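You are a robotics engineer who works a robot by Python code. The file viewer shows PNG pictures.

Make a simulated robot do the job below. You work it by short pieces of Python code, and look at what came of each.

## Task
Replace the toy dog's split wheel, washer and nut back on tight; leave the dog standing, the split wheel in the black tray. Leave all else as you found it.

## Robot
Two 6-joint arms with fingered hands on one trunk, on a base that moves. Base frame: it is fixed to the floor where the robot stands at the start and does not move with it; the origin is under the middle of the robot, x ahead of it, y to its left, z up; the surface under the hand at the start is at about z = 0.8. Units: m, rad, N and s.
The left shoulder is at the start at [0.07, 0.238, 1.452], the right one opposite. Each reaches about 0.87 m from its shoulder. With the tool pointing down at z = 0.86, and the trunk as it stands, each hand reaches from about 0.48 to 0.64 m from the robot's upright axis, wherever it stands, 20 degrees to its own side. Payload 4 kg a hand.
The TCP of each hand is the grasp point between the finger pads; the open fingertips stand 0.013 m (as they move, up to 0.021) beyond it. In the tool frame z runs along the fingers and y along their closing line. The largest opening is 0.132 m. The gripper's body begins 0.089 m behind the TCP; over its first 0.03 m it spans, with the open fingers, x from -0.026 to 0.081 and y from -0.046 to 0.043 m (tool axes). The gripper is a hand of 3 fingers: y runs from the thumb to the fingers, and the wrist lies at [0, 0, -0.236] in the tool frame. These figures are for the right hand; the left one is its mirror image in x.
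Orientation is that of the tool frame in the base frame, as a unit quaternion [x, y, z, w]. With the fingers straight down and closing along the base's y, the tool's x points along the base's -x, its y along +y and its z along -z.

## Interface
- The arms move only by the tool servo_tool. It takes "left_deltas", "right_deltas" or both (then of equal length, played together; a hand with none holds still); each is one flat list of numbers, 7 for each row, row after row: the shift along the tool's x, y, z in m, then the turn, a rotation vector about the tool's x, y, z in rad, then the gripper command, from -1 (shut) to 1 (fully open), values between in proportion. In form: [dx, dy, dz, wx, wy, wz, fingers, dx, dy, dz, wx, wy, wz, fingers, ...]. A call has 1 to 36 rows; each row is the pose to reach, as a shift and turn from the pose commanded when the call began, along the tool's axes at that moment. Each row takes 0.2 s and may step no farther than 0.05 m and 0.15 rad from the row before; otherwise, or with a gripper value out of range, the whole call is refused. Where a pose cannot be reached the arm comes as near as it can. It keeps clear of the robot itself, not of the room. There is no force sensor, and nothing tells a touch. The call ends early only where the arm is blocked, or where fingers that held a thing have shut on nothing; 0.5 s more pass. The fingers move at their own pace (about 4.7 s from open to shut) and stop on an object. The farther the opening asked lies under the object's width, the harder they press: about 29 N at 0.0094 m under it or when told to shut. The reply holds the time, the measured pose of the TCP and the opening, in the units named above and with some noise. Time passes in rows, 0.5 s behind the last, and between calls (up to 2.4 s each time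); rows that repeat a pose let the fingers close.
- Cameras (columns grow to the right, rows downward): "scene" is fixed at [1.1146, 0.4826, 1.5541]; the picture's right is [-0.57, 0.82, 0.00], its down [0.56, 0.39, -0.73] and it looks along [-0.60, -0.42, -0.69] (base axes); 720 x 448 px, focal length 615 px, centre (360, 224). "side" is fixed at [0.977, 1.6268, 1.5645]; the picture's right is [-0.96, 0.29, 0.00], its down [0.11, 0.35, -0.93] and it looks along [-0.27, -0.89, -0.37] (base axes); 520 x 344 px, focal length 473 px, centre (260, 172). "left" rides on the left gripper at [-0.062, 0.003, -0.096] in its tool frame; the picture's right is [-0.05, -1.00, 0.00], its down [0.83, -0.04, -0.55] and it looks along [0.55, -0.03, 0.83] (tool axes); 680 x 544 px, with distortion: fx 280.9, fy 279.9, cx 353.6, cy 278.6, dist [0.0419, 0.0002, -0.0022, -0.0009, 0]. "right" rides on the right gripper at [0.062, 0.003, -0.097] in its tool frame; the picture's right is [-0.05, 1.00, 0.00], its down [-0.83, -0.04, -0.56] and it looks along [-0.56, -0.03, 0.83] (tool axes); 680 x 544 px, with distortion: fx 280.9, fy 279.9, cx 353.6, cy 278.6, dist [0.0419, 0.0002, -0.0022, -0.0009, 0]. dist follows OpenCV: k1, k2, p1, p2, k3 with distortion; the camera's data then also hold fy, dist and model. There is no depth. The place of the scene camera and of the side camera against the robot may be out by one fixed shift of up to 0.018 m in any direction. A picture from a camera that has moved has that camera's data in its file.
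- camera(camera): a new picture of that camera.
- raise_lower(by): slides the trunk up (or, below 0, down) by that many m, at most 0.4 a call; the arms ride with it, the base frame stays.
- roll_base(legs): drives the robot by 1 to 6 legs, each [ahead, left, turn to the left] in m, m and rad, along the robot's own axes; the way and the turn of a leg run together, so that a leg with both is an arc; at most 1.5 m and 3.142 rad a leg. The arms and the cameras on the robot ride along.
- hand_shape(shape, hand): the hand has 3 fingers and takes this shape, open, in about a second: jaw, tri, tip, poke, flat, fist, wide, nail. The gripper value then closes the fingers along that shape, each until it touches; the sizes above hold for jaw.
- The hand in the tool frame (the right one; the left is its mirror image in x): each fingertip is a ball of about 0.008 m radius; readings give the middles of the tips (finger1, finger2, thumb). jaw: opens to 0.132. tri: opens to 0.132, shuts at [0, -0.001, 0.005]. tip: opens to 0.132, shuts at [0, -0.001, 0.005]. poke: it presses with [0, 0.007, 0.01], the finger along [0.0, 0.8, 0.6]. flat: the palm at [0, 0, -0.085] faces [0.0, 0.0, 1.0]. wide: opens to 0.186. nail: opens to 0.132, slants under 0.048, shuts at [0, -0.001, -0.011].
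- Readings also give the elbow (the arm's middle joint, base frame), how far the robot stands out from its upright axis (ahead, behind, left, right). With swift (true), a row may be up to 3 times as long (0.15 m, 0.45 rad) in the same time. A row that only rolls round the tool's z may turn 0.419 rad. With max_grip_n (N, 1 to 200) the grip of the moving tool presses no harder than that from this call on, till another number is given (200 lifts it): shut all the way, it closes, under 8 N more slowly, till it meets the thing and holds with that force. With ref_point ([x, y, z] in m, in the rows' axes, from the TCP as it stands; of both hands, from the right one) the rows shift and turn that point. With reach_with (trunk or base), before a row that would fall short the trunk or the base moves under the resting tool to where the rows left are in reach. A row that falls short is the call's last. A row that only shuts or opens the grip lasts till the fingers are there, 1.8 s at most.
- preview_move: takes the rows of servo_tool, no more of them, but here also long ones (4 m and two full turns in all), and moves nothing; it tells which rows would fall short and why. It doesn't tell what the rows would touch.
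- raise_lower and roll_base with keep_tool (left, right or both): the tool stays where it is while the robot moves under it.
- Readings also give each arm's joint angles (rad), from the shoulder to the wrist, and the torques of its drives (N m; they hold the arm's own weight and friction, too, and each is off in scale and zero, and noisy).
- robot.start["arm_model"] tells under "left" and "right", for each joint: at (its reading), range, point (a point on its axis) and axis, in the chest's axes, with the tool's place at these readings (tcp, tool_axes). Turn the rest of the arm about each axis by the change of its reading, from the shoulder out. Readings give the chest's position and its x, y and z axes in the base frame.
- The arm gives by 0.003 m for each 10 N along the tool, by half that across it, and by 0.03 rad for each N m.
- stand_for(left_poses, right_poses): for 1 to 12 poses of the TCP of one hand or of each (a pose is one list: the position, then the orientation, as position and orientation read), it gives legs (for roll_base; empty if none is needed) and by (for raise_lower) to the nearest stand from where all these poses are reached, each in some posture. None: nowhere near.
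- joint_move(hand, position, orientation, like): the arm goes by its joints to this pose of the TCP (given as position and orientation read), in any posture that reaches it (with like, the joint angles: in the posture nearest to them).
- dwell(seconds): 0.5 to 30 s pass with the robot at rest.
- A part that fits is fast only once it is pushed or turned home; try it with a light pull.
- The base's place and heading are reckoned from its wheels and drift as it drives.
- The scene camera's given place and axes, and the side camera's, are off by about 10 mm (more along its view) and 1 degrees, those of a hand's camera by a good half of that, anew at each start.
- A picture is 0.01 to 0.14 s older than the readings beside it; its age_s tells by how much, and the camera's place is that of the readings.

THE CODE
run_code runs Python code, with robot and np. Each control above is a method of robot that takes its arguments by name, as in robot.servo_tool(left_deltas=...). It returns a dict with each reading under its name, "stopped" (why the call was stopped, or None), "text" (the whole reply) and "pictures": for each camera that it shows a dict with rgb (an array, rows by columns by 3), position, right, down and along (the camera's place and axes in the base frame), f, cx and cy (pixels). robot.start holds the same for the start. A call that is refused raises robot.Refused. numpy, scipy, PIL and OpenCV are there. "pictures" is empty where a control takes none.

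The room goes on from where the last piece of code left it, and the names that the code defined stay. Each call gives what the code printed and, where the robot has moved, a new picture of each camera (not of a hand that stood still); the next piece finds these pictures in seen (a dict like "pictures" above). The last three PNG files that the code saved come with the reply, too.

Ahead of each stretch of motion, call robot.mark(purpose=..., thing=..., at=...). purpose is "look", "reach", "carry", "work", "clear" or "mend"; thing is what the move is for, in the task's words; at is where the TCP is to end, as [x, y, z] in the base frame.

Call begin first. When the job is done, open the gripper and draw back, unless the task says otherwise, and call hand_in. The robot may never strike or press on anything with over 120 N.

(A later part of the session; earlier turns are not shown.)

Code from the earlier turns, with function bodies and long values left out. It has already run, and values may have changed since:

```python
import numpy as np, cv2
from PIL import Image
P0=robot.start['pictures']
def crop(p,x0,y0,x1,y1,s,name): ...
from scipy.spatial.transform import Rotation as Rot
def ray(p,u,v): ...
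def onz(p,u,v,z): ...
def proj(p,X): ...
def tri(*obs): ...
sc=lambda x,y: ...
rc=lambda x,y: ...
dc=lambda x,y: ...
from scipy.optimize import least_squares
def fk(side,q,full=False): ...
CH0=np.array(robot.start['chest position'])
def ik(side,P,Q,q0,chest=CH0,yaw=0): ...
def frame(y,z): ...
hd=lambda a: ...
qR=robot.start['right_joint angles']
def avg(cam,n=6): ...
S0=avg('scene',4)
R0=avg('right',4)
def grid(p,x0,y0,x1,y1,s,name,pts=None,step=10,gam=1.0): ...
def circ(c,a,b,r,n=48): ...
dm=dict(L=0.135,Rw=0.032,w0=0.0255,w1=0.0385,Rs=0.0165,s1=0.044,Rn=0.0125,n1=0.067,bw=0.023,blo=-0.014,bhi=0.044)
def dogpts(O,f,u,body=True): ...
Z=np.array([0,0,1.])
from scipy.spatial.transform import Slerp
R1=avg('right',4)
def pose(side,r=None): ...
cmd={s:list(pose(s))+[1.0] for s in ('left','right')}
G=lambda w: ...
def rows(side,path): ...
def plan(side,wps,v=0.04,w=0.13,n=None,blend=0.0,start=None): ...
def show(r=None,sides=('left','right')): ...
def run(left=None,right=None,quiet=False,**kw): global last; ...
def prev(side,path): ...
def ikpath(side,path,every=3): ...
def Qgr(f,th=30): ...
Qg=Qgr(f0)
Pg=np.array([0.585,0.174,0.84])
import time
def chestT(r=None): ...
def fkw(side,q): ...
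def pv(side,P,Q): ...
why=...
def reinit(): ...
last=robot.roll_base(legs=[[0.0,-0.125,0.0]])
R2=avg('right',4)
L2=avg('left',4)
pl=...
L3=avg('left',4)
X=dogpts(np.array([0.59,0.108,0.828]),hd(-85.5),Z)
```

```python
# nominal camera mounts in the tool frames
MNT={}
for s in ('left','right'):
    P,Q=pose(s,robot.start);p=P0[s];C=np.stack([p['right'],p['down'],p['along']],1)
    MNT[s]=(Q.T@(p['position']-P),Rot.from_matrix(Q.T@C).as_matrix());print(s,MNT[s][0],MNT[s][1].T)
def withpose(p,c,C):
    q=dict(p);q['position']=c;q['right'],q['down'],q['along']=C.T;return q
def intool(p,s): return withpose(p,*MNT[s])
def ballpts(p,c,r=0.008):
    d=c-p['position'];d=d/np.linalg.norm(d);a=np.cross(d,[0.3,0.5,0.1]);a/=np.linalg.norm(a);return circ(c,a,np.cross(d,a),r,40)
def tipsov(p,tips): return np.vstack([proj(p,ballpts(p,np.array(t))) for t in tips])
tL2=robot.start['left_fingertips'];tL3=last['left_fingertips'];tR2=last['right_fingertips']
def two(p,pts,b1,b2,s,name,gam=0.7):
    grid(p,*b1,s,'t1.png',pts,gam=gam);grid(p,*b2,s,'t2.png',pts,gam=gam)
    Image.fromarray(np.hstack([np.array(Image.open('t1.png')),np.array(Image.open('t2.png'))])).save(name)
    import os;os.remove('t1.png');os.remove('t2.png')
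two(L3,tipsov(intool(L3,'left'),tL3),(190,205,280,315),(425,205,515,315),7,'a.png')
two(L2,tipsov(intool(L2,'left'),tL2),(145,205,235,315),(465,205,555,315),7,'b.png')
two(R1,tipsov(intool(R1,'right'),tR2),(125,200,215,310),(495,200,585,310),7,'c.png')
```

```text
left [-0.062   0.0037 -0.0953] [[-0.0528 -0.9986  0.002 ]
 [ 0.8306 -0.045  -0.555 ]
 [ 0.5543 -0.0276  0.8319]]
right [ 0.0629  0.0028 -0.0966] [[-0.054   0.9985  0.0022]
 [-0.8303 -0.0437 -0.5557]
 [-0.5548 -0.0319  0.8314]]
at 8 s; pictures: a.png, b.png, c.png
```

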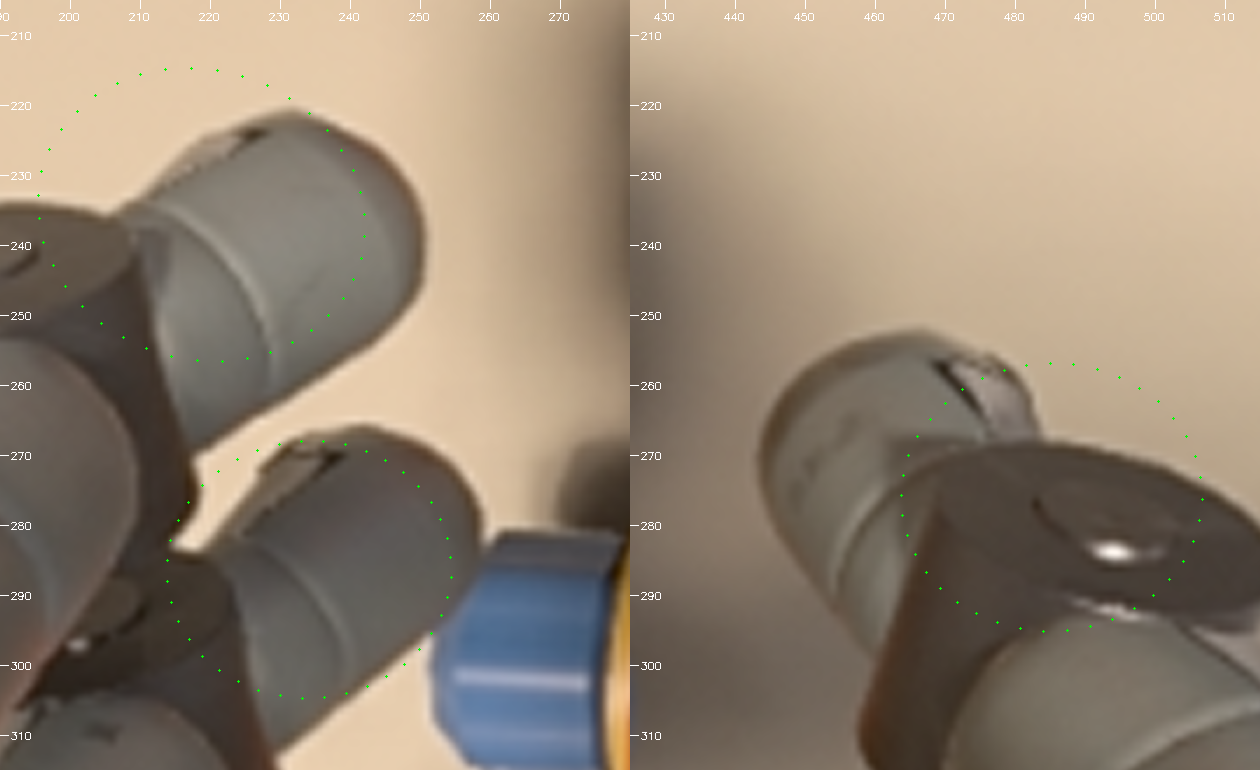

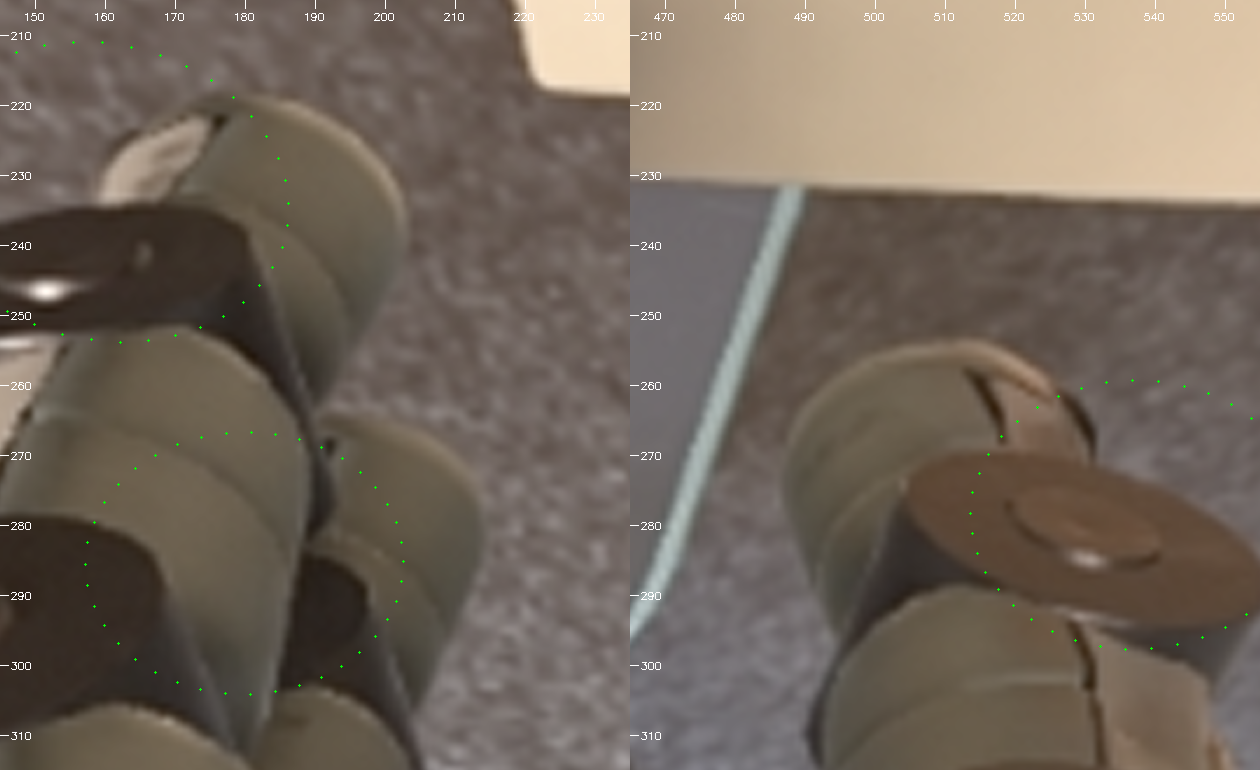

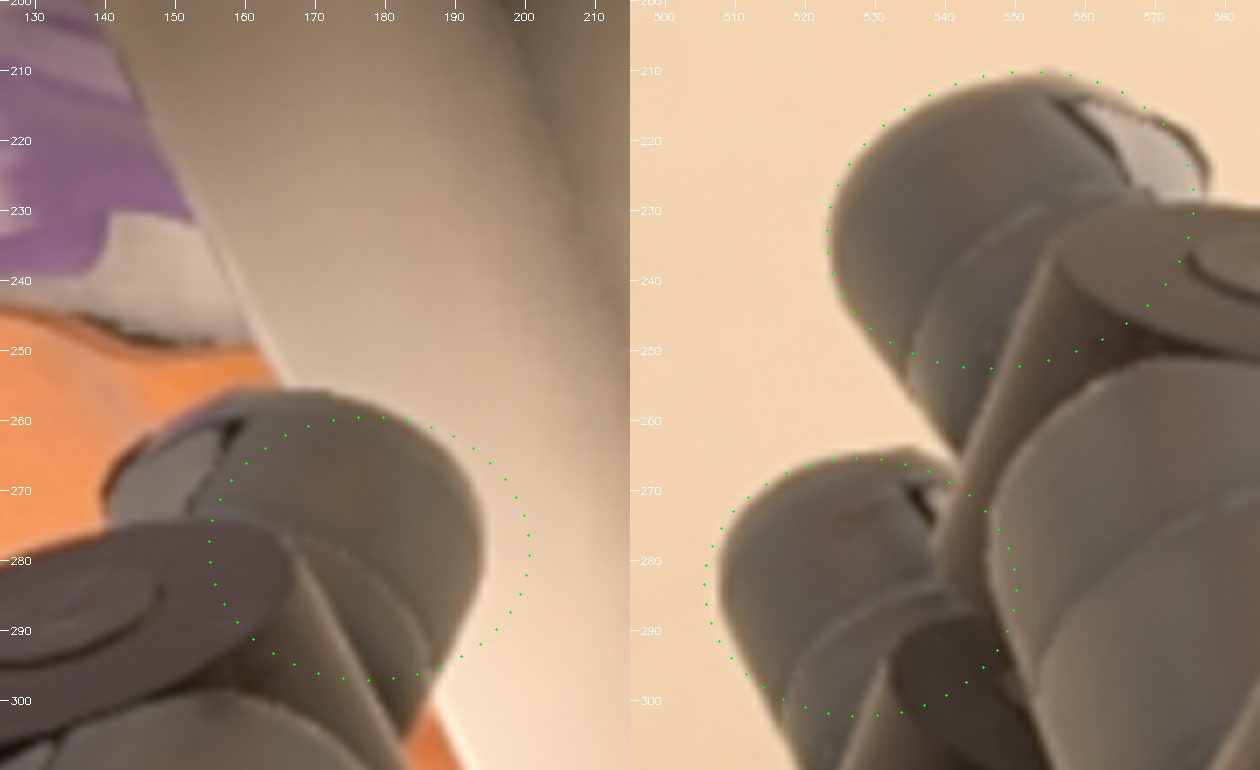

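```python
from scipy.spatial import ConvexHull
from scipy import ndimage as ndi
def norm_xy(p,uv):
    uv=np.asarray(uv,float).reshape(-1,1,2)
    if 'dist' in p:
        K=np.array([[p['f'],0,p['cx']],[0,p['fy'],p['cy']],[0,0,1]]);return cv2.undistortPoints(uv,K,np.array(p['dist'],float)).reshape(-1,2)
    return (uv.reshape(-1,2)-[p['cx'],p['cy']])/p['f']
def cpose(p): return np.array(p['position'],float),Rot.from_matrix(np.stack([p['right'],p['down'],p['along']],1)).as_matrix()
def adj(cC,e):
    c,C=cC;return c+C@e[:3],C@Rot.from_rotvec(e[3:6]).as_matrix()
def pn(cC,X):
    Y=(np.atleast_2d(X)-cC[0])@cC[1];return Y[:,:2]/Y[:,2:]
def hulld(cC,X,xy):
    h=ConvexHull(pn(cC,X)).equations;return (xy@h[:,:2].T+h[:,2]).max(1)
def balld(cC,c,xy,r=0.008):
    d=np.c_[xy,np.ones(len(xy))];d/=np.linalg.norm(d,axis=1)[:,None];y=(np.array(c)-cC[0])@cC[1]
    return (np.linalg.norm(np.cross(d,y),axis=1)-r)/np.linalg.norm(y)
def score(a,kind):
    r,g,b=a[...,0],a[...,1],a[...,2];s=r+g+b+30
    return {'blue':(b-r)/s+0.0,'red':(r-2*g+b)/s-0.13,'yellow':(2*g-r-b)/s*0+(g-b)/s-0.2}[kind]
def outline(p,box,kind,bgonly=True,every=6,thr=0):
    x0,y0,x1,y1=box;s=4;a=cv2.warpAffine(np.asarray(p['rgb'],np.float32),np.array([[s,0,-x0*s],[0,s,-y0*s]],float),((x1-x0)*s,(y1-y0)*s),flags=cv2.INTER_LINEAR,borderMode=cv2.BORDER_REPLICATE)
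    m=(score(a,kind)>thr).astype(np.uint8);m=cv2.morphologyEx(m,cv2.MORPH_CLOSE,np.ones((25,25),np.uint8))
    c=max(cv2.findContours(m,cv2.RETR_EXTERNAL,cv2.CHAIN_APPROX_NONE)[0],key=cv2.contourArea)[:,0].astype(float)
    t=np.roll(c,-6,0)-np.roll(c,6,0);n=np.c_[-t[:,1],t[:,0]];n/=np.linalg.norm(n,axis=1)[:,None]+1e-9
    if ((c-c.mean(0))*n).sum()<0:n=-n
    o=c+n*14;ok=(o[:,0]>0)&(o[:,1]>0)&(o[:,0]<a.shape[1]-1)&(o[:,1]<a.shape[0]-1)
    if bgonly:
        oo=np.clip(o,0,[a.shape[1]-1,a.shape[0]-1]).astype(int);col=a[oo[:,1],oo[:,0]]
        ok&=(col[:,2]/(col[:,0]+1)>0.5)&(col[:,0]>70)&(col[:,1]/(col[:,0]+1)>0.7)
    c=c[ok][::every];n=n[ok][::every]
    # snap to the steepest brightness change
    Y=a@np.array([.3,.59,.11]);ts=np.arange(-8,9);out=[]
    for ci,ni in zip(c,n):
        f=lambda k:ndi.map_coordinates(Y,[ci[1]+ni[1]*(ts+k),ci[0]+ni[0]*(ts+k)],order=1,mode='nearest')
        g=f(2)-f(-2);g=np.maximum(g if bgonly else abs(g),0)**4
        out.append(ci+ni*((g*ts).sum()/(g.sum()+1e-9)))
    return np.array(out)/s+[x0,y0]
def part(kind,c,s,D):
    a=np.cross(s,[0.3,0.2,0.9]);a/=np.linalg.norm(a);b=np.cross(s,a)
    pr={'red':[(D['w0'],D['Rw']-.003),(D['w0']+.0025,D['Rw']),(D['w1']-.0025,D['Rw']),(D['w1'],D['Rw']-.003)],
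        'yellow':[(D['w1'],D['Rs']),(D['s1'],D['Rs'])],
        'blue':[(D['s1'],D['Rn']),(D['n1']-.003,D['Rn']),(D['n1'],D['Rn']-.003)]}[kind]
    return np.vstack([circ(c+d*s,a,b,r,40) for d,r in pr])
tipobs=[('left',L3,tL3[0],[(236,222),(244,227),(249,233),(250.6,240),(249,246),(245,250)]),
('left',L3,tL3[1],[(246,266.7),(253,270.5),(257.5,275.5),(259,281)]),
('left',L3,tL3[2],[(443.3,271),(445,263),(450,257.3),(458,253.5),(466,252),(445,279)]),
('left',L2,tL2[0],[(182,218.7),(192,221.5),(200,228),(203.2,236),(201.5,244)]),
('left',L2,tL2[1],[(196,264.5),(205,267.5),(211.5,273),(213.8,280),(212.5,287)]),
('left',L2,tL2[2],[(512,253.7),(502,255.3),(493,260),(488,267),(487,274),(488.5,281)]),
('right',R1,tR2[0],[(553,210.2),(541,212),(531,217.5),(525,225.5),(523.3,234),(525.5,243)]),
('right',R1,tR2[1],[(532,264),(522,265.7),(513,270.5),(508.5,277),(507.8,284),(510,291)]),
('right',R1,tR2[2],[(170,255.7),(180,258),(189,264),(193.5,272),(194,280),(192,287)])]
# picture, camera, stand, axle, side, kind, box
dob=[(L3,'left',2,0,-1,'blue',(248,76,300,142)),(L3,'left',2,0,1,'blue',(400,88,452,154)),(L3,'left',2,1,-1,'blue',(242,285,290,326)),(L3,'left',2,1,1,'blue',(390,280,436,334)),
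(L3,'left',2,0,-1,'red',(280,44,312,172)),(L3,'left',2,0,1,'red',(385,58,424,178)),(L3,'left',2,1,-1,'red',(272,270,304,354)),
(L2,'left',2,1,1,'blue',(490,100,548,145)),(L2,'left',2,0,1,'blue',(640,105,679,150)),(L2,'left',2,1,1,'red',(476,76,590,110)),
(R2,'right',2,0,-1,'blue',(415,58,470,104)),(R2,'right',2,1,-1,'blue',(572,42,640,92)),(R2,'right',2,0,-1,'red',(398,30,498,70)),(R2,'right',2,1,-1,'red',(556,10,679,58)),
(R1,'right',1,0,-1,'blue',(268,66,322,112)),(R1,'right',1,1,-1,'blue',(420,60,474,106)),(R1,'right',1,0,-1,'red',(242,42,338,76)),(R1,'right',1,1,-1,'red',(402,32,504,72)),
(R0,'right',0,0,1,'blue',(556,18,622,72)),(R0,'right',0,0,-1,'blue',(526,168,574,200)),(R0,'right',0,0,1,'red',(524,54,640,98)),
(S0,'scene',0,0,-1,'blue',(324,288,360,324)),(S0,'scene',0,1,-1,'blue',(406,324,444,360)),(S0,'scene',0,1,1,'blue',(440,275,472,302)),(S0,'scene',0,0,1,'blue',(362,244,392,272)),(S0,'scene',0,0,-1,'red',(322,272,378,322)),(S0,'scene',0,1,-1,'red',(402,306,460,357))]
DO=[]
for p,cam,st,ax,sg,kind,box in dob:
    uv=outline(p,box,kind);DO.append((cpose(p),cam,st,ax,sg,kind,norm_xy(p,uv),p['f'],p,uv))
def drift(cC,d,piv=np.array([0.09,0.1,0])):
    Rz=Rot.from_rotvec([0,0,d[2]]).as_matrix();return Rz@(cC[0]-piv)+piv+[d[0],d[1],0],Rz@cC[1]
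keys=['L','Rw','w0','w1','Rn','n1']
def unpack(x):
    E={'left':x[0:6],'right':x[6:12],'scene':x[12:18]};Dr={0:x[18:21],1:x[21:24],2:np.zeros(3)}
    D=dict(dm);D.update({k:dm[k]+v for k,v in zip(keys,x[28:34])});D['s1']=D['w1']+0.006
    return E,Dr,np.array([0.59,0.11,0.83])+x[24:27],hd(-85.5+np.degrees(x[27])),D
sig=np.r_[[.004,.004,.008,.01,.01,.01]*2,[.012,.012,.02,.015,.015,.015],[.003,.003,.006],[.002,.002,.004],[1,1,1,1],[.01]*6]
def res(x):
    E,Dr,O,f,D=unpack(x);s=np.cross(f,Z);r=[x/sig]
    for cam,p,c,uv in tipobs: r.append(balld(adj(MNT[cam],E[cam]),c,norm_xy(p,uv))*281/3)
    for cC,cam,st,ax,sg,kind,xy,fo,_,_ in DO:
        r.append(hulld(drift(adj(cC,E[cam]),Dr[st]),part(kind,O-ax*D['L']*f,sg*s,D),xy)*fo/2)
    return np.concatenate(r)
sol=least_squares(res,np.zeros(34),loss='soft_l1',x_scale=0.003,diff_step=None)
E,Dr,Od,fd,D_=unpack(sol.x);sd=np.sqrt(np.diag(np.linalg.inv(sol.jac.T@sol.jac)))
print(E,Dr,Od,np.degrees(np.arctan2(fd[1],fd[0])),D_,'\nsd',sd,'\nrms',np.sqrt(np.mean(sol.fun**2)),sol.fun[34:86]*3)
def cal(p,cam): return withpose(p,*adj(cpose(p),E[cam]))
dm_old=dict(dm);dm.update(D_);X=dogpts(Od,fd,Z);dm.update(dm_old)
grid(L3,240,30,460,370,4,'a.png',proj(cal(L3,'left'),X));grid(L3,240,30,460,370,4,'b.png',np.vstack([o[-1] for o in DO if o[-2] is L3]));grid(L2,440,0,680,160,5,'c.png',proj(cal(L2,'left'),X))
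```

```text
{'left': array([ 0.0041,  0.0015, -0.0173, -0.0022, -0.0081, -0.0002]), 'right': array([ 0.0008, -0.0014,  0.0021, -0.0121,  0.0022, -0.0057]), 'scene': array([-0.0078, -0.0009,  0.0087,  0.009 ,  0.0001,  0.0165])} {0: array([ 0.0027,  0.0039, -0.0011]), 1: array([-0.001 ,  0.0013,  0.0006]), 2: array([0., 0., 0.])} [0.5946 0.1094 0.8325] -85.37240771702339 {'L': np.float64(0.1353033479633527), 'Rw': np.float64(0.031741642792429116), 'w0': np.float64(0.023444474779372747), 'w1': np.float64(0.037201658031870206), 'Rs': 0.016, 's1': np.float64(0.043201658031870205), 'Rn': np.float64(0.012650386924030171), 'n1': np.float64(0.06228737880123669), 'bw': 0.023, 'blo': -0.016, 'bhi': 0.04} 
sd [0.0007 0.0009 0.0009 0.0044 0.0026 0.0034 0.0008 0.0008 0.0009 0.0045 0.0036 0.0029 0.0095 0.0093 0.0059 0.0098 0.0098 0.0086 0.0005 0.0021 0.0044 0.0006
 0.0012 0.0023 0.0005 0.0006 0.0015 0.0031 0.0006 0.0002 0.0003 0.0002 0.0001 0.0003] 
rms 0.4193890467636496 [-1.1702 -1.3253 -0.5348 -0.09   -0.0782 -0.7949 -0.8986 -1.8296 -1.7502 -1.7417  0.5346  1.6159  2.0757  2.5126  3.7408  0.1069 -1.4831 -0.9788 -0.1952
  0.2646  0.3101 -0.0432 -1.1742 -1.4226 -1.6335 -1.3764  3.942   2.8595  2.2743  1.4524  0.6028  0.4057  0.0159  0.5041  0.8753  0.6935  0.3497  0.4198
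  2.0034  0.8551  0.1109 -0.8058 -1.8539 -2.3373  1.9107  1.079   0.2626 -0.47   -0.6452  0.0466  0.0578 -0.7484]
at 8 s; pictures: a.png, b.png, c.png
```

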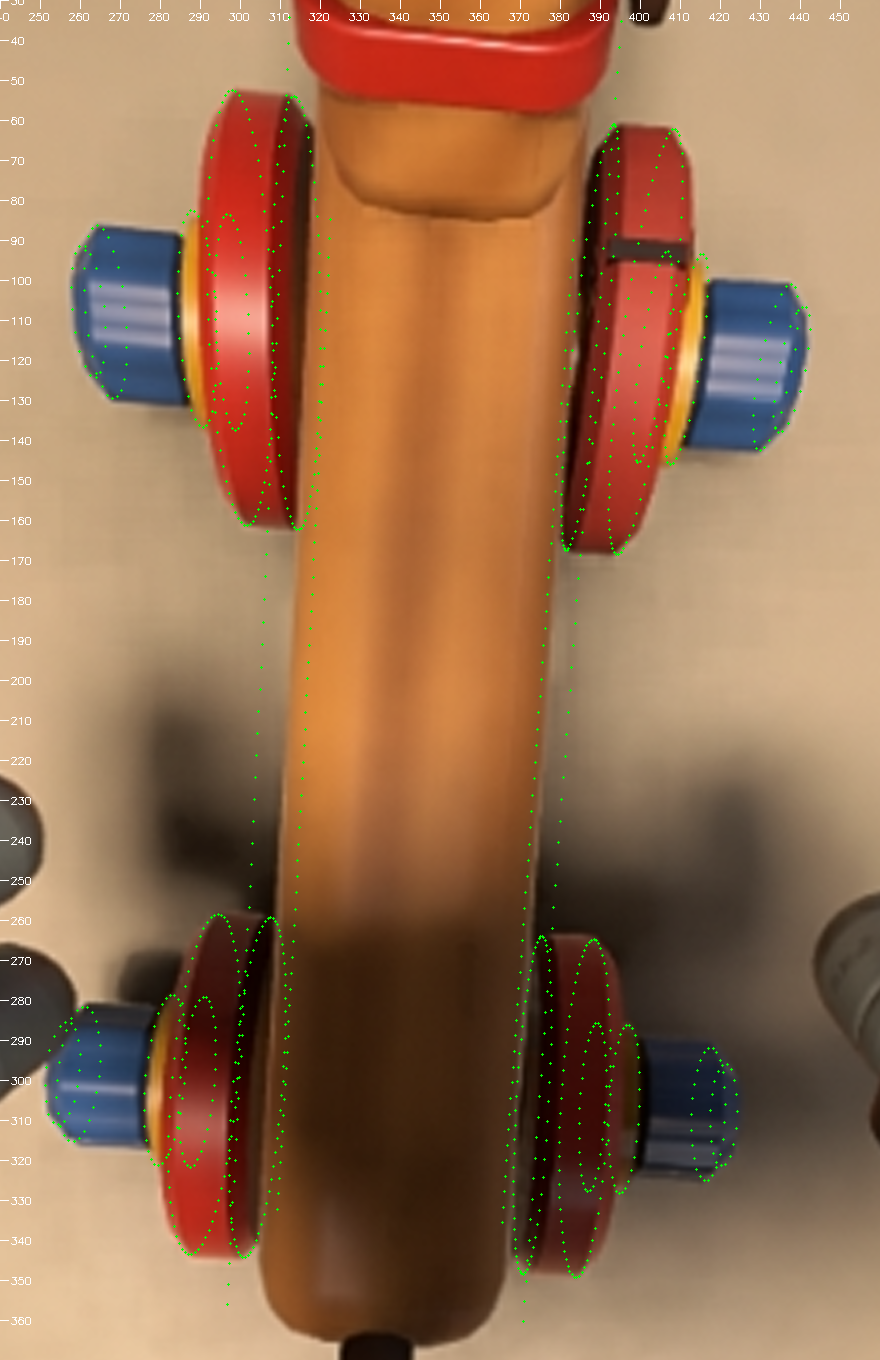

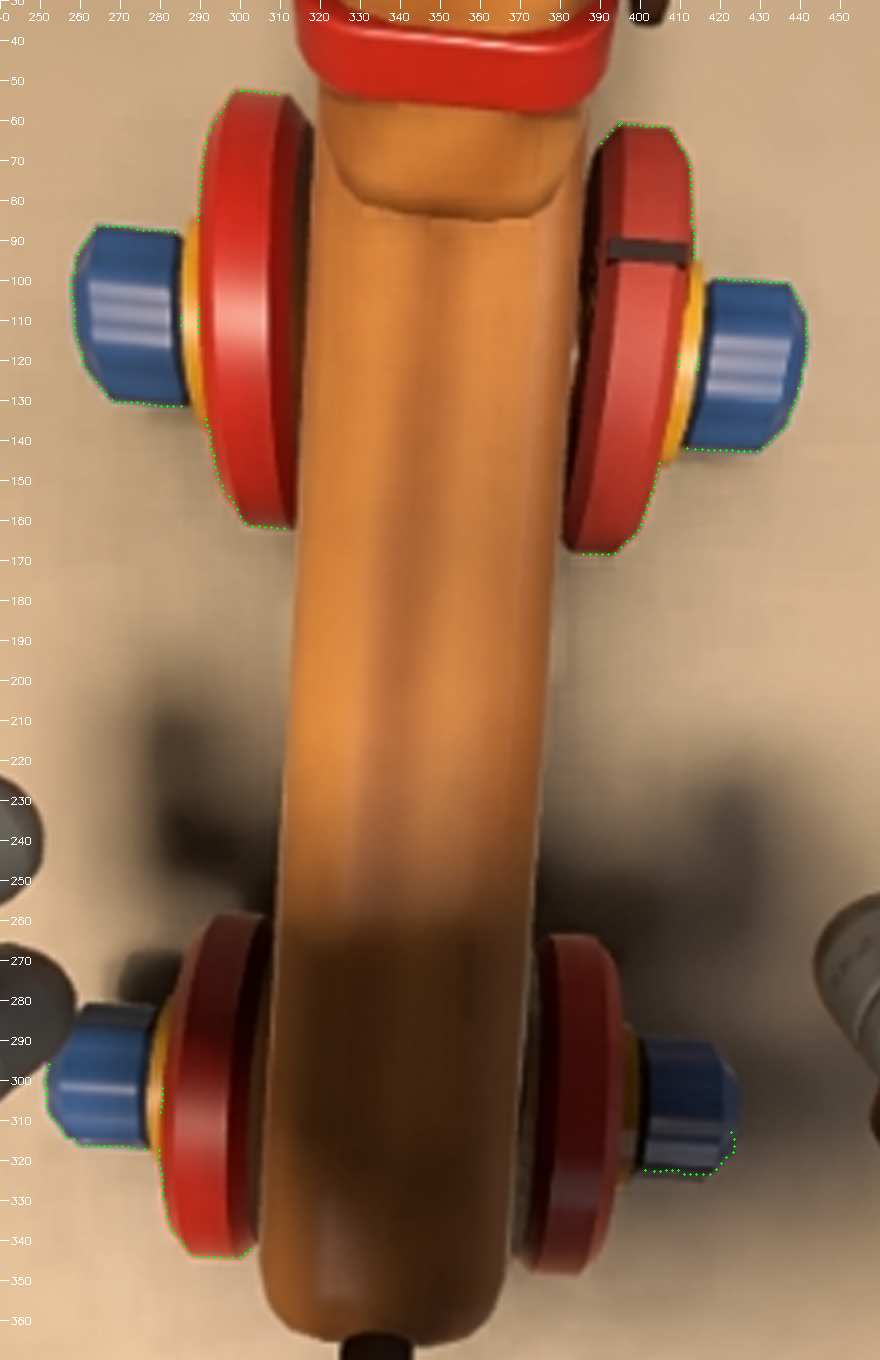

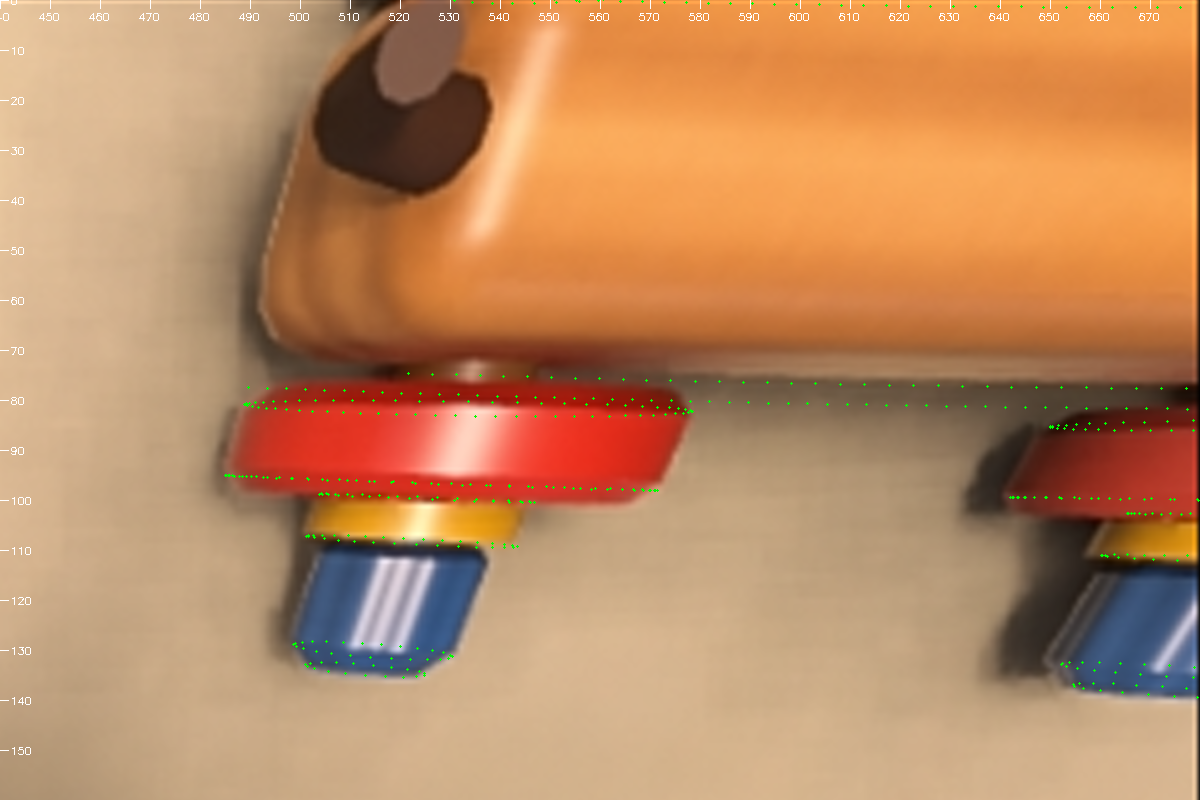

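```python
dm.update({k:float(v) for k,v in D_.items()});dm['bw']=0.020
Qg=Qgr(fd);Pg=Od-0.068*fd+0.0155*Z;print(Pg)
robot.mark(purpose='reach',thing='toy dog',at=list(Pg))
pl=plan('left',[(Pg+[-0.001,0,0.0005],Qg,G(0.062))],v=0.025)
run(left=pl)
L4=avg('left',3);grid(L4,150,0,530,400,3,'a.png',proj(cal(L4,'left'),dogpts(Od,fd,Z)),step=20)
P,Q=pose('left');print('tips in dog frame',(np.array(last['left_fingertips'])@Q.T+P-Od)@np.stack([fd,Z,np.cross(fd,Z)],1))
grid(avg('scene',2),320,220,500,365,6,'b.png')
```

```text
[0.5891 0.1772 0.848 ]
t 9.7 stopped None chest [0.0988, 0.0796, 1.4542]
left [0.5898 0.1769 0.8488] err mm [ 1.7 -0.3  0.3] rot [0.002 0.003 0.005] open 0.061 
  tips [[-0.0117, 0.0389, 0.0058], [0.0123, 0.0386, 0.0049], [0.0002, -0.04, 0.0035]] 
  q [0.333, -0.127, 0.0, 0.972, 0.415, -1.309, -0.072] tau [10.91, -2.12, 0.24, 5.82, 0.46, -0.12, 0.03]
right [0.7138 0.0365 1.0483] err mm [ 0.4 -0.1 -0.1] rot [0. 0. 0.] open 0.1319 
  tips [[0.0128, 0.0746, 0.0049], [-0.0117, 0.0739, 0.005], [-0.0003, -0.0751, 0.004]] 
  q [0.738, -0.281, 0.0, 1.031, -0.211, -1.785, -1.424] tau [17.61, -3.81, 0.23, 6.12, 0.01, -0.08, -0.12]
tips in dog frame [[-0.0548  0.017  -0.0397]
 [-0.0761  0.0058 -0.0392]
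 [-0.0659  0.0132  0.0393]]
at 10 s; pictures: scene, left, side, a.png, b.png
```

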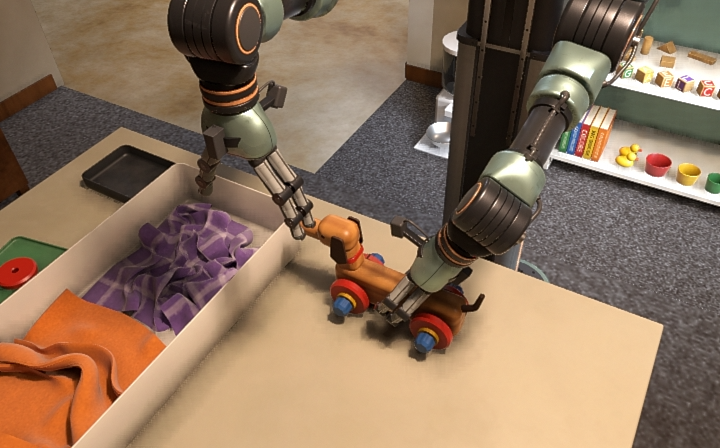

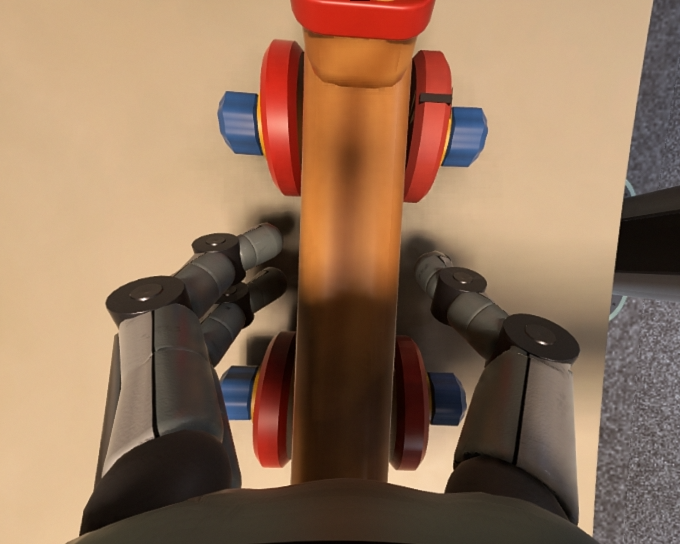

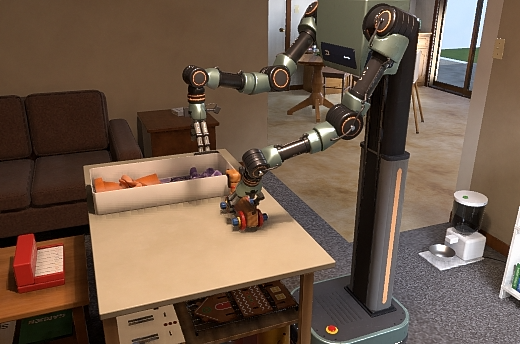

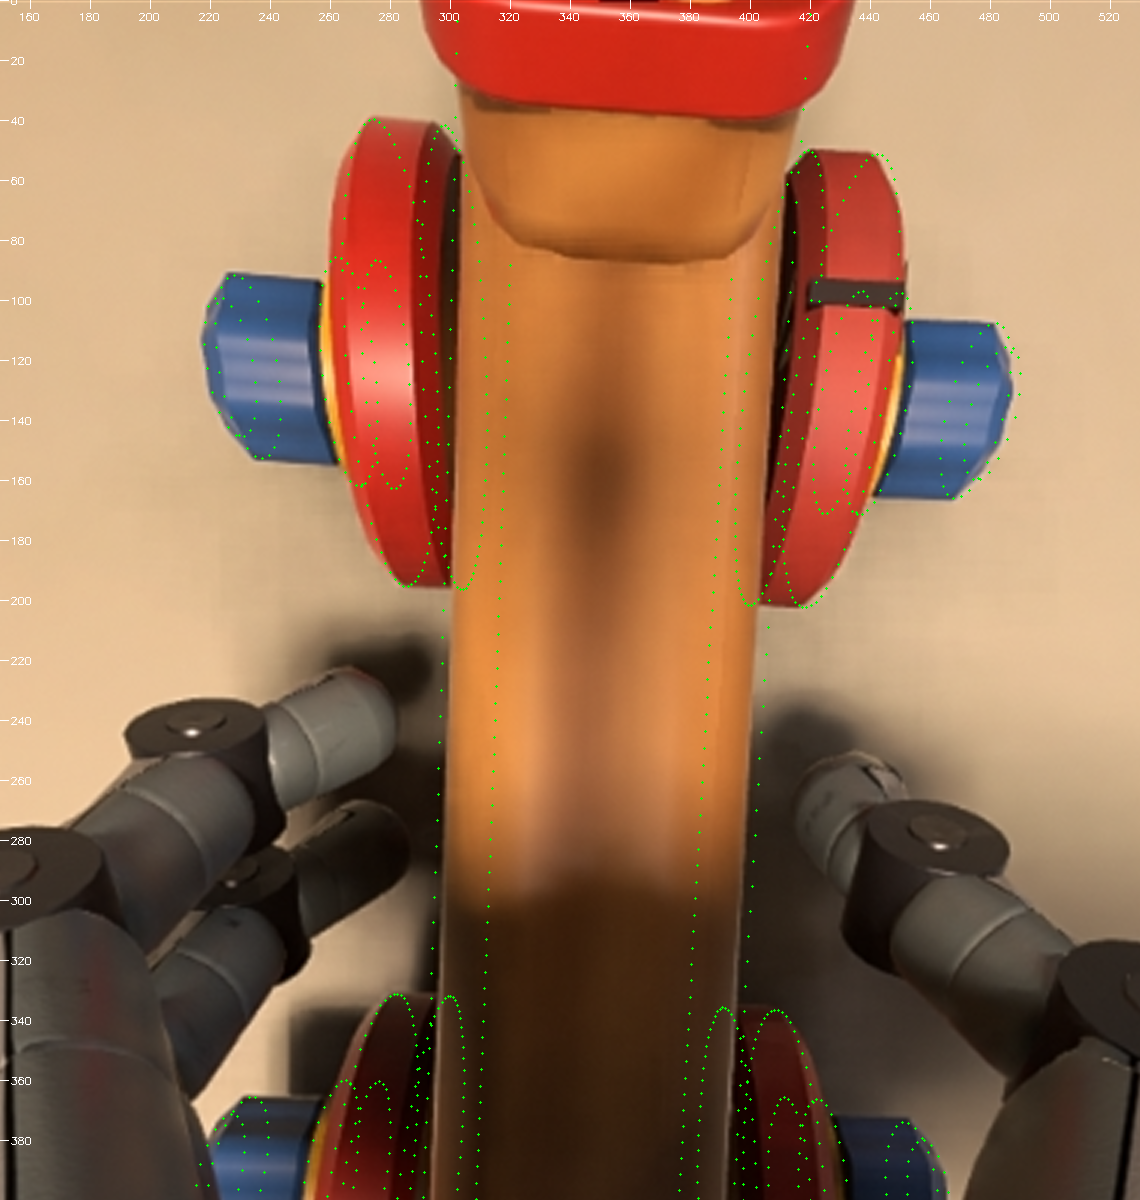

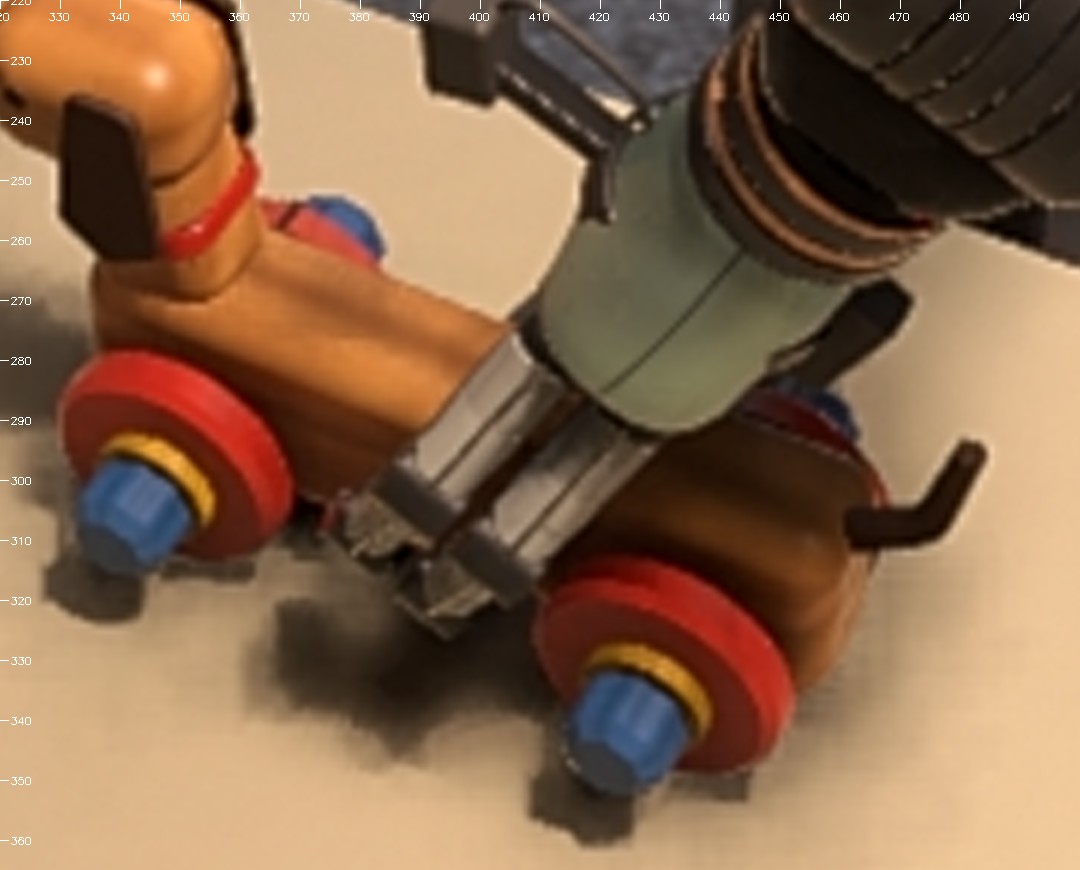

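```python
def grip(side,g,n=1,**kw):
    return run(**{side:[(cmd[side][0],cmd[side][1],g)]*n},**kw)
robot.mark(purpose='reach',thing='toy dog',at=list(Pg))
grip('left',-1)
graspL=[np.array(c) for c in cmd['left'][:2]];graspLm=pose('left')
L5=avg('left',3);grid(L5,150,0,530,480,2.5,'a.png',proj(cal(L5,'left'),dogpts(Od,fd,Z)),step=20)
P,Q=pose('left');Fd=np.stack([fd,Z,np.cross(fd,Z)],1)
print('tips in dog frame',(np.array(last['left_fingertips'])@Q.T+P-Od)@Fd)
dogT=(Q.T@(Od-P),Q.T@Fd);print(dogT)
# search the work pose in the robot's own axes
def holdpose(O,alpha,phi,beta=0):
    Q=Rot.from_rotvec([np.radians(alpha),-np.radians(beta),0]).as_matrix()@frame([0,0,-1],hd(phi))
    return np.array(O)-Q@dogT[0],Q,Q@dogT[1]
for O,al,ph in (([0.5,-0.08,0.90],20,-75),([0.5,-0.07,0.90],22,-80),([0.48,-0.08,0.90],20,-80),([0.5,-0.06,0.90],25,-80),([0.52,-0.08,0.90],20,-85)):
    P,Q,F=holdpose(O,al,ph);q,e,pts=ik('left',P,Q,[0.2,0.1,0,1,1.5,-1,1]);print(O,al,ph,'L',q.round(2),round(e,4),F[:,2])
    for s in (0.03,0.13):
        q,e,pts=ik('right',np.array(O)+s*F[:,2],frame([0,1,0],-F[:,2]),qR);print('     R',s,q.round(2),round(e,4))
```

```text
t 12.0 stopped None chest [0.0989, 0.0795, 1.4551]
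left [0.5894 0.177  0.8491] err mm [ 1.3 -0.2  0.6] rot [ 0.004  0.003 -0.001] open 0.0358 
  tips [[-0.0119, 0.026, 0.0048], [0.0118, 0.0268, 0.0048], [0.0005, -0.0244, 0.0044]] 
  q [0.335, -0.127, 0.0, 0.974, 0.414, -1.314, -0.077] tau [12.23, -2.63, 0.18, 6.69, 0.8, -0.22, 0.02]
right [0.7139 0.0366 1.0482] err mm [ 0.5  0.  -0.2] rot [0. 0. 0.] open 0.1319 
  tips [[0.0128, 0.0746, 0.0049], [-0.0117, 0.0739, 0.005], [-0.0003, -0.0751, 0.004]] 
  q [0.738, -0.281, 0.0, 1.033, -0.211, -1.785, -1.424] tau [17.72, -3.55, 0.02, 5.97, -0.04, -0.15, -0.1]
tips in dog frame [[-0.0551  0.0183 -0.0263]
 [-0.0756  0.0065 -0.0271]
 [-0.0661  0.0126  0.0241]]
(array([-0.0506, -0.0002,  0.0481]), array([[-0.8679, -0.4967,  0.0004],
       [ 0.0008, -0.0022, -1.    ],
       [ 0.4967, -0.8679,  0.0023]]))
[0.5, -0.08, 0.9] 20 -75 L [-0.01 -0.15  0.    1.19  1.2  -1.14  1.19] 0.0 [ 0.0002 -0.3442  0.9389]
     R 0.03 [ 0.27 -0.16  0.    1.37  0.19 -1.63 -1.51] 0.0
     R 0.13 [ 0.31 -0.1   0.    1.63  0.27 -1.92 -1.44] 0.0
[0.5, -0.07, 0.9] 22 -80 L [ 0.05 -0.12  0.    1.18  1.15 -1.24  1.25] 0.0 [ 0.     -0.3768  0.9263]
     R 0.03 [ 0.27 -0.16  0.    1.36  0.23 -1.62 -1.51] 0.0
     R 0.13 [ 0.3  -0.09  0.    1.62  0.32 -1.9  -1.44] 0.0
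[0.48, -0.08, 0.9] 20 -80 L [-0.01 -0.13  0.    1.2   1.18 -1.24  1.22] 0.0 [ 0.     -0.3442  0.9389]
     R 0.03 [ 0.2  -0.17  0.    1.46  0.18 -1.65 -1.52] 0.0
     R 0.13 [ 0.25 -0.11  0.    1.71  0.27 -1.94 -1.44] 0.0
[0.5, -0.06, 0.9] 25 -80 L [ 0.03 -0.11  0.    1.24  1.09 -1.25  1.3 ] 0.0 [ 0.     -0.4248  0.9053]
     R 0.03 [ 0.27 -0.16  0.    1.34  0.29 -1.6  -1.52] 0.0
     R 0.13 [ 0.3  -0.07  0.    1.61  0.39 -1.88 -1.43] 0.0
[0.52, -0.08, 0.9] 20 -85 L [ 0.22 -0.1   0.    0.94  1.19 -1.3   1.2 ] 0.0 [-0.0002 -0.3442  0.9389]
     R 0.03 [ 0.34 -0.15  0.    1.27  0.21 -1.6  -1.51] 0.0
     R 0.13 [ 0.37 -0.09  0.    1.54  0.28 -1.89 -1.45] 0.0
at 12 s; pictures: scene, left, side, a.png
```

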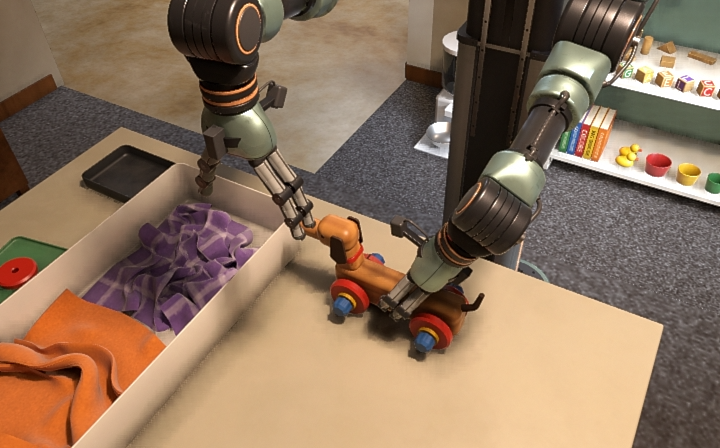

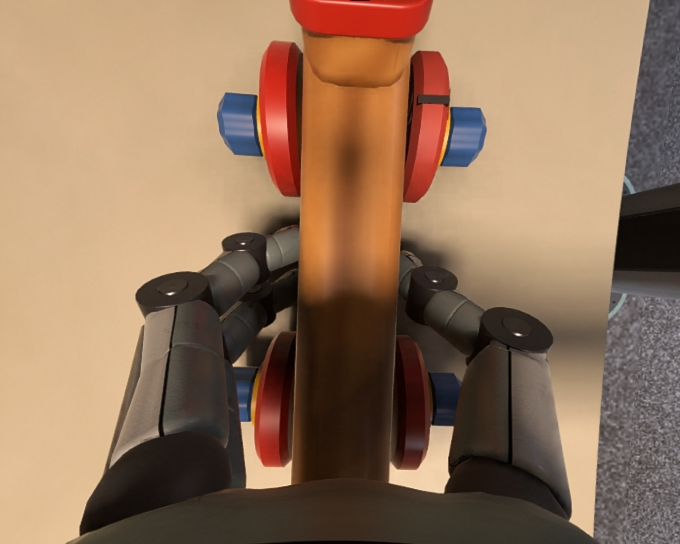

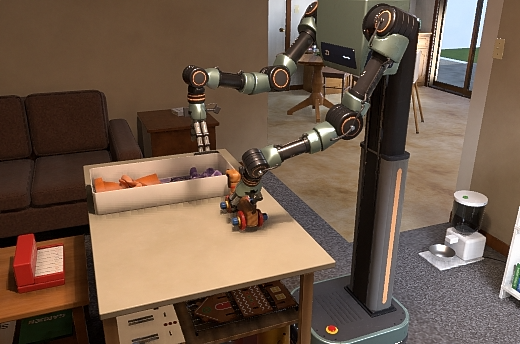

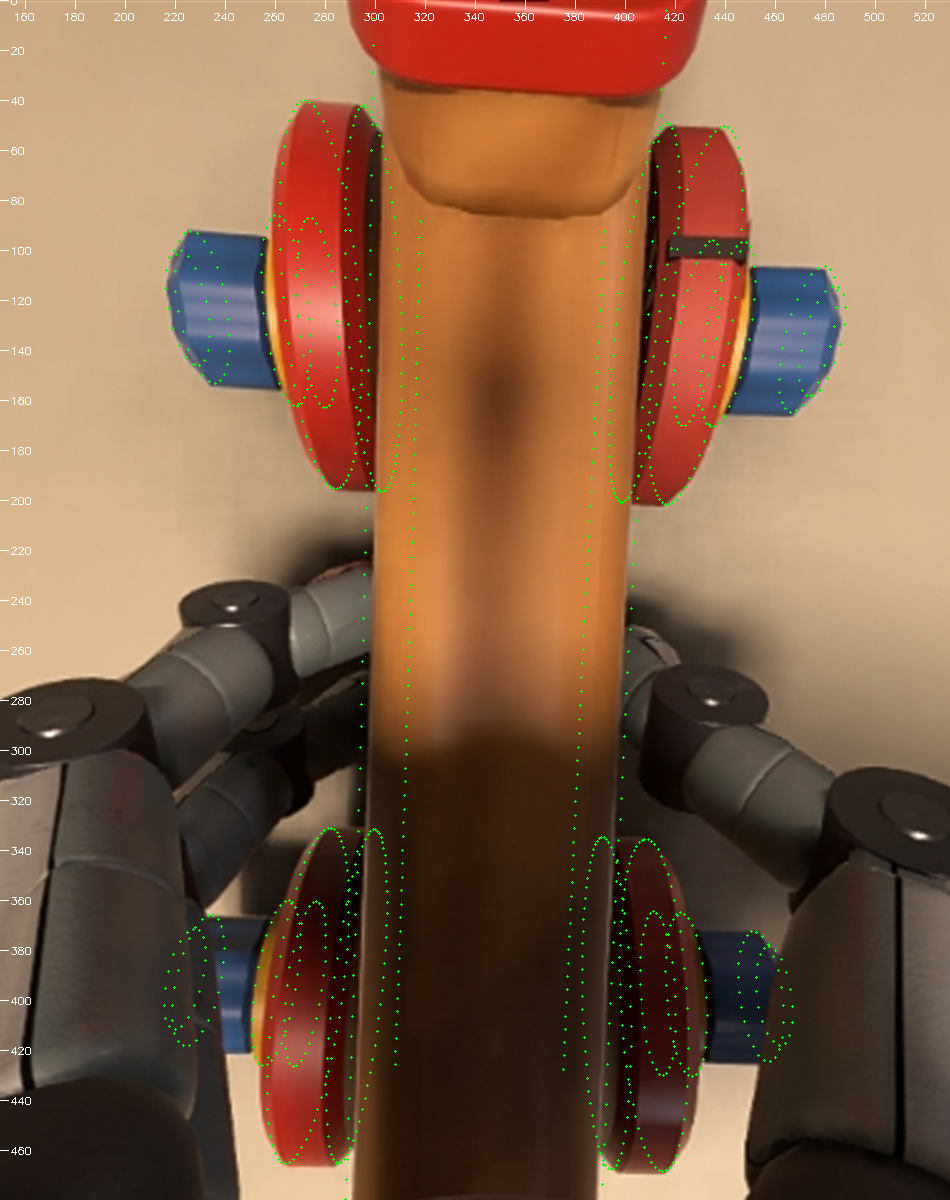

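```python
def relT():
    c,Rc=chestT();yaw=np.arctan2(Rc[1,0],Rc[0,0]);Rz=Rot.from_rotvec([0,0,yaw]).as_matrix();return np.array([c[0],c[1],0])-Rz@[CH0[0],0,0],Rz
B,Rz=relT()
Ph,Qh,Fh=holdpose([0.52,-0.085,0.90],22,-88);Ph,Qh,Fh=Rz@Ph+B,Rz@Qh,Rz@Fh;Oh=Ph+Qh@dogT[0]
# dog points in its own frame (f,u,s)
e0,e1,e2=np.eye(3)
DP=np.vstack([dogpts(np.zeros(3),e0,e1),[[a,b,c] for a in (-0.01,0.06) for b in (0.05,0.105) for c in (-0.028,0.028)],[[0.1,b,c] for b in (0.06,0.092) for c in(-.013,.013)],[[-0.195,0.08,0]]])
def dogw(P,Q): return (DP@dogT[1].T+dogT[0])@Q.T+P
pl=plan('left',[(cmd['left'][0]+[0,0.005,0.045],None,None),(Ph,Qh,None)],v=0.022,w=0.12,blend=1.2)
for P,Q,g in pl:
    X=(dogw(P,Q)-B)@Rz;m=X[:,1]<-0.135
    print(P,'zmin %.3f zmax %.3f ymin %.3f'%(X[:,2].min(),X[:,2].max(),X[:,1].min()),'low near bin',X[m,2].min().round(3) if m.any() else None)
ikpath('left',pl);prev('left',pl)
Qn=frame(Rz@[0,1,0],-Fh[:,2])
pr=plan('right',[(Oh+0.14*Fh[:,2],Qn,None),(Oh+0.03*Fh[:,2],Qn,None)]);ikpath('right',pr);prev('right',pr)
```

```text
[0.5881 0.1783 0.8589] zmin 0.810 zmax 0.948 ymin -0.112 low near bin None
[0.5879 0.1797 0.8778] zmin 0.829 zmax 0.967 ymin -0.110 low near bin None
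[0.5873 0.1779 0.8901] zmin 0.839 zmax 0.983 ymin -0.112 low near bin None
[0.5861 0.1728 0.8956] zmin 0.841 zmax 0.993 ymin -0.115 low near bin None
[0.5846 0.1658 0.8972] zmin 0.838 zmax 0.999 ymin -0.119 low near bin None
[0.583  0.1588 0.8988] zmin 0.837 zmax 1.003 ymin -0.121 low near bin None
[0.5815 0.1518 0.9004] zmin 0.836 zmax 1.006 ymin -0.122 low near bin None
[0.58   0.1448 0.902 ] zmin 0.836 zmax 1.007 ymin -0.122 low near bin None
[0.5785 0.1378 0.9036] zmin 0.837 zmax 1.007 ymin -0.121 low near bin None
[0.577  0.1308 0.9052] zmin 0.839 zmax 1.005 ymin -0.119 low near bin None
[0.5755 0.1238 0.9068] zmin 0.841 zmax 1.002 ymin -0.116 low near bin None
[0.574  0.1168 0.9084] zmin 0.842 zmax 0.997 ymin -0.112 low near bin None
[0.5724 0.1098 0.91  ] zmin 0.844 zmax 0.991 ymin -0.112 low near bin None
[0.5709 0.1027 0.9116] zmin 0.845 zmax 0.985 ymin -0.116 low near bin None
[0.5694 0.0957 0.9132] zmin 0.843 zmax 0.979 ymin -0.119 low near bin None
[0.5679 0.0887 0.9148] zmin 0.841 zmax 0.974 ymin -0.123 low near bin None
[0.5664 0.0817 0.9163] zmin 0.839 zmax 0.982 ymin -0.126 low near bin None
[0.5656 0.0782 0.9171] zmin 0.839 zmax 0.985 ymin -0.128 low near bin None
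0 [0.5881 0.1783 0.8589] [ 0.32 -0.12  0.    1.03  0.42 -1.36 -0.06] 0.0
3 [0.5861 0.1728 0.8956] [ 0.32 -0.12  0.    1.14  0.46 -1.49  0.11] 0.0
6 [0.5815 0.1518 0.9004] [ 0.36 -0.11  0.    1.02  0.61 -1.5   0.38] 0.0
9 [0.577  0.1308 0.9052] [ 0.38 -0.09  0.    0.93  0.77 -1.48  0.62] 0.0
12 [0.5724 0.1098 0.91  ] [ 0.36 -0.09  0.    0.89  0.93 -1.44  0.86] 0.0
15 [0.5679 0.0887 0.9148] [ 0.3  -0.1   0.    0.9   1.07 -1.38  1.11] 0.0
17 [0.5656 0.0782 0.9171] [ 0.25 -0.11  0.    0.93  1.13 -1.33  1.23] 0.0
every row is in reach
left fingertips at the last pose, as now bent (base frame): [[0.577, 0.085, 0.891], [0.553, 0.082, 0.89], [0.567, 0.065, 0.938]]
0 [0.6994 0.0287 1.0454] [ 0.68 -0.25  0.    1.14 -0.14 -1.82 -1.44] 0.0
3 [ 0.6255 -0.0071  1.0161] [ 0.36 -0.05  0.    1.53  0.36 -1.87 -1.44] 0.0
6 [0.6224 0.0287 0.9278] [ 0.34 -0.12  0.    1.27  0.27 -1.6  -1.52] 0.0
every row is in reach
right fingertips at the last pose, as now bent (base frame): [[0.603, 0.097, 0.951], [0.627, 0.099, 0.951], [0.628, -0.04, 0.895]]
at 12 s; pictures: scene, side
```

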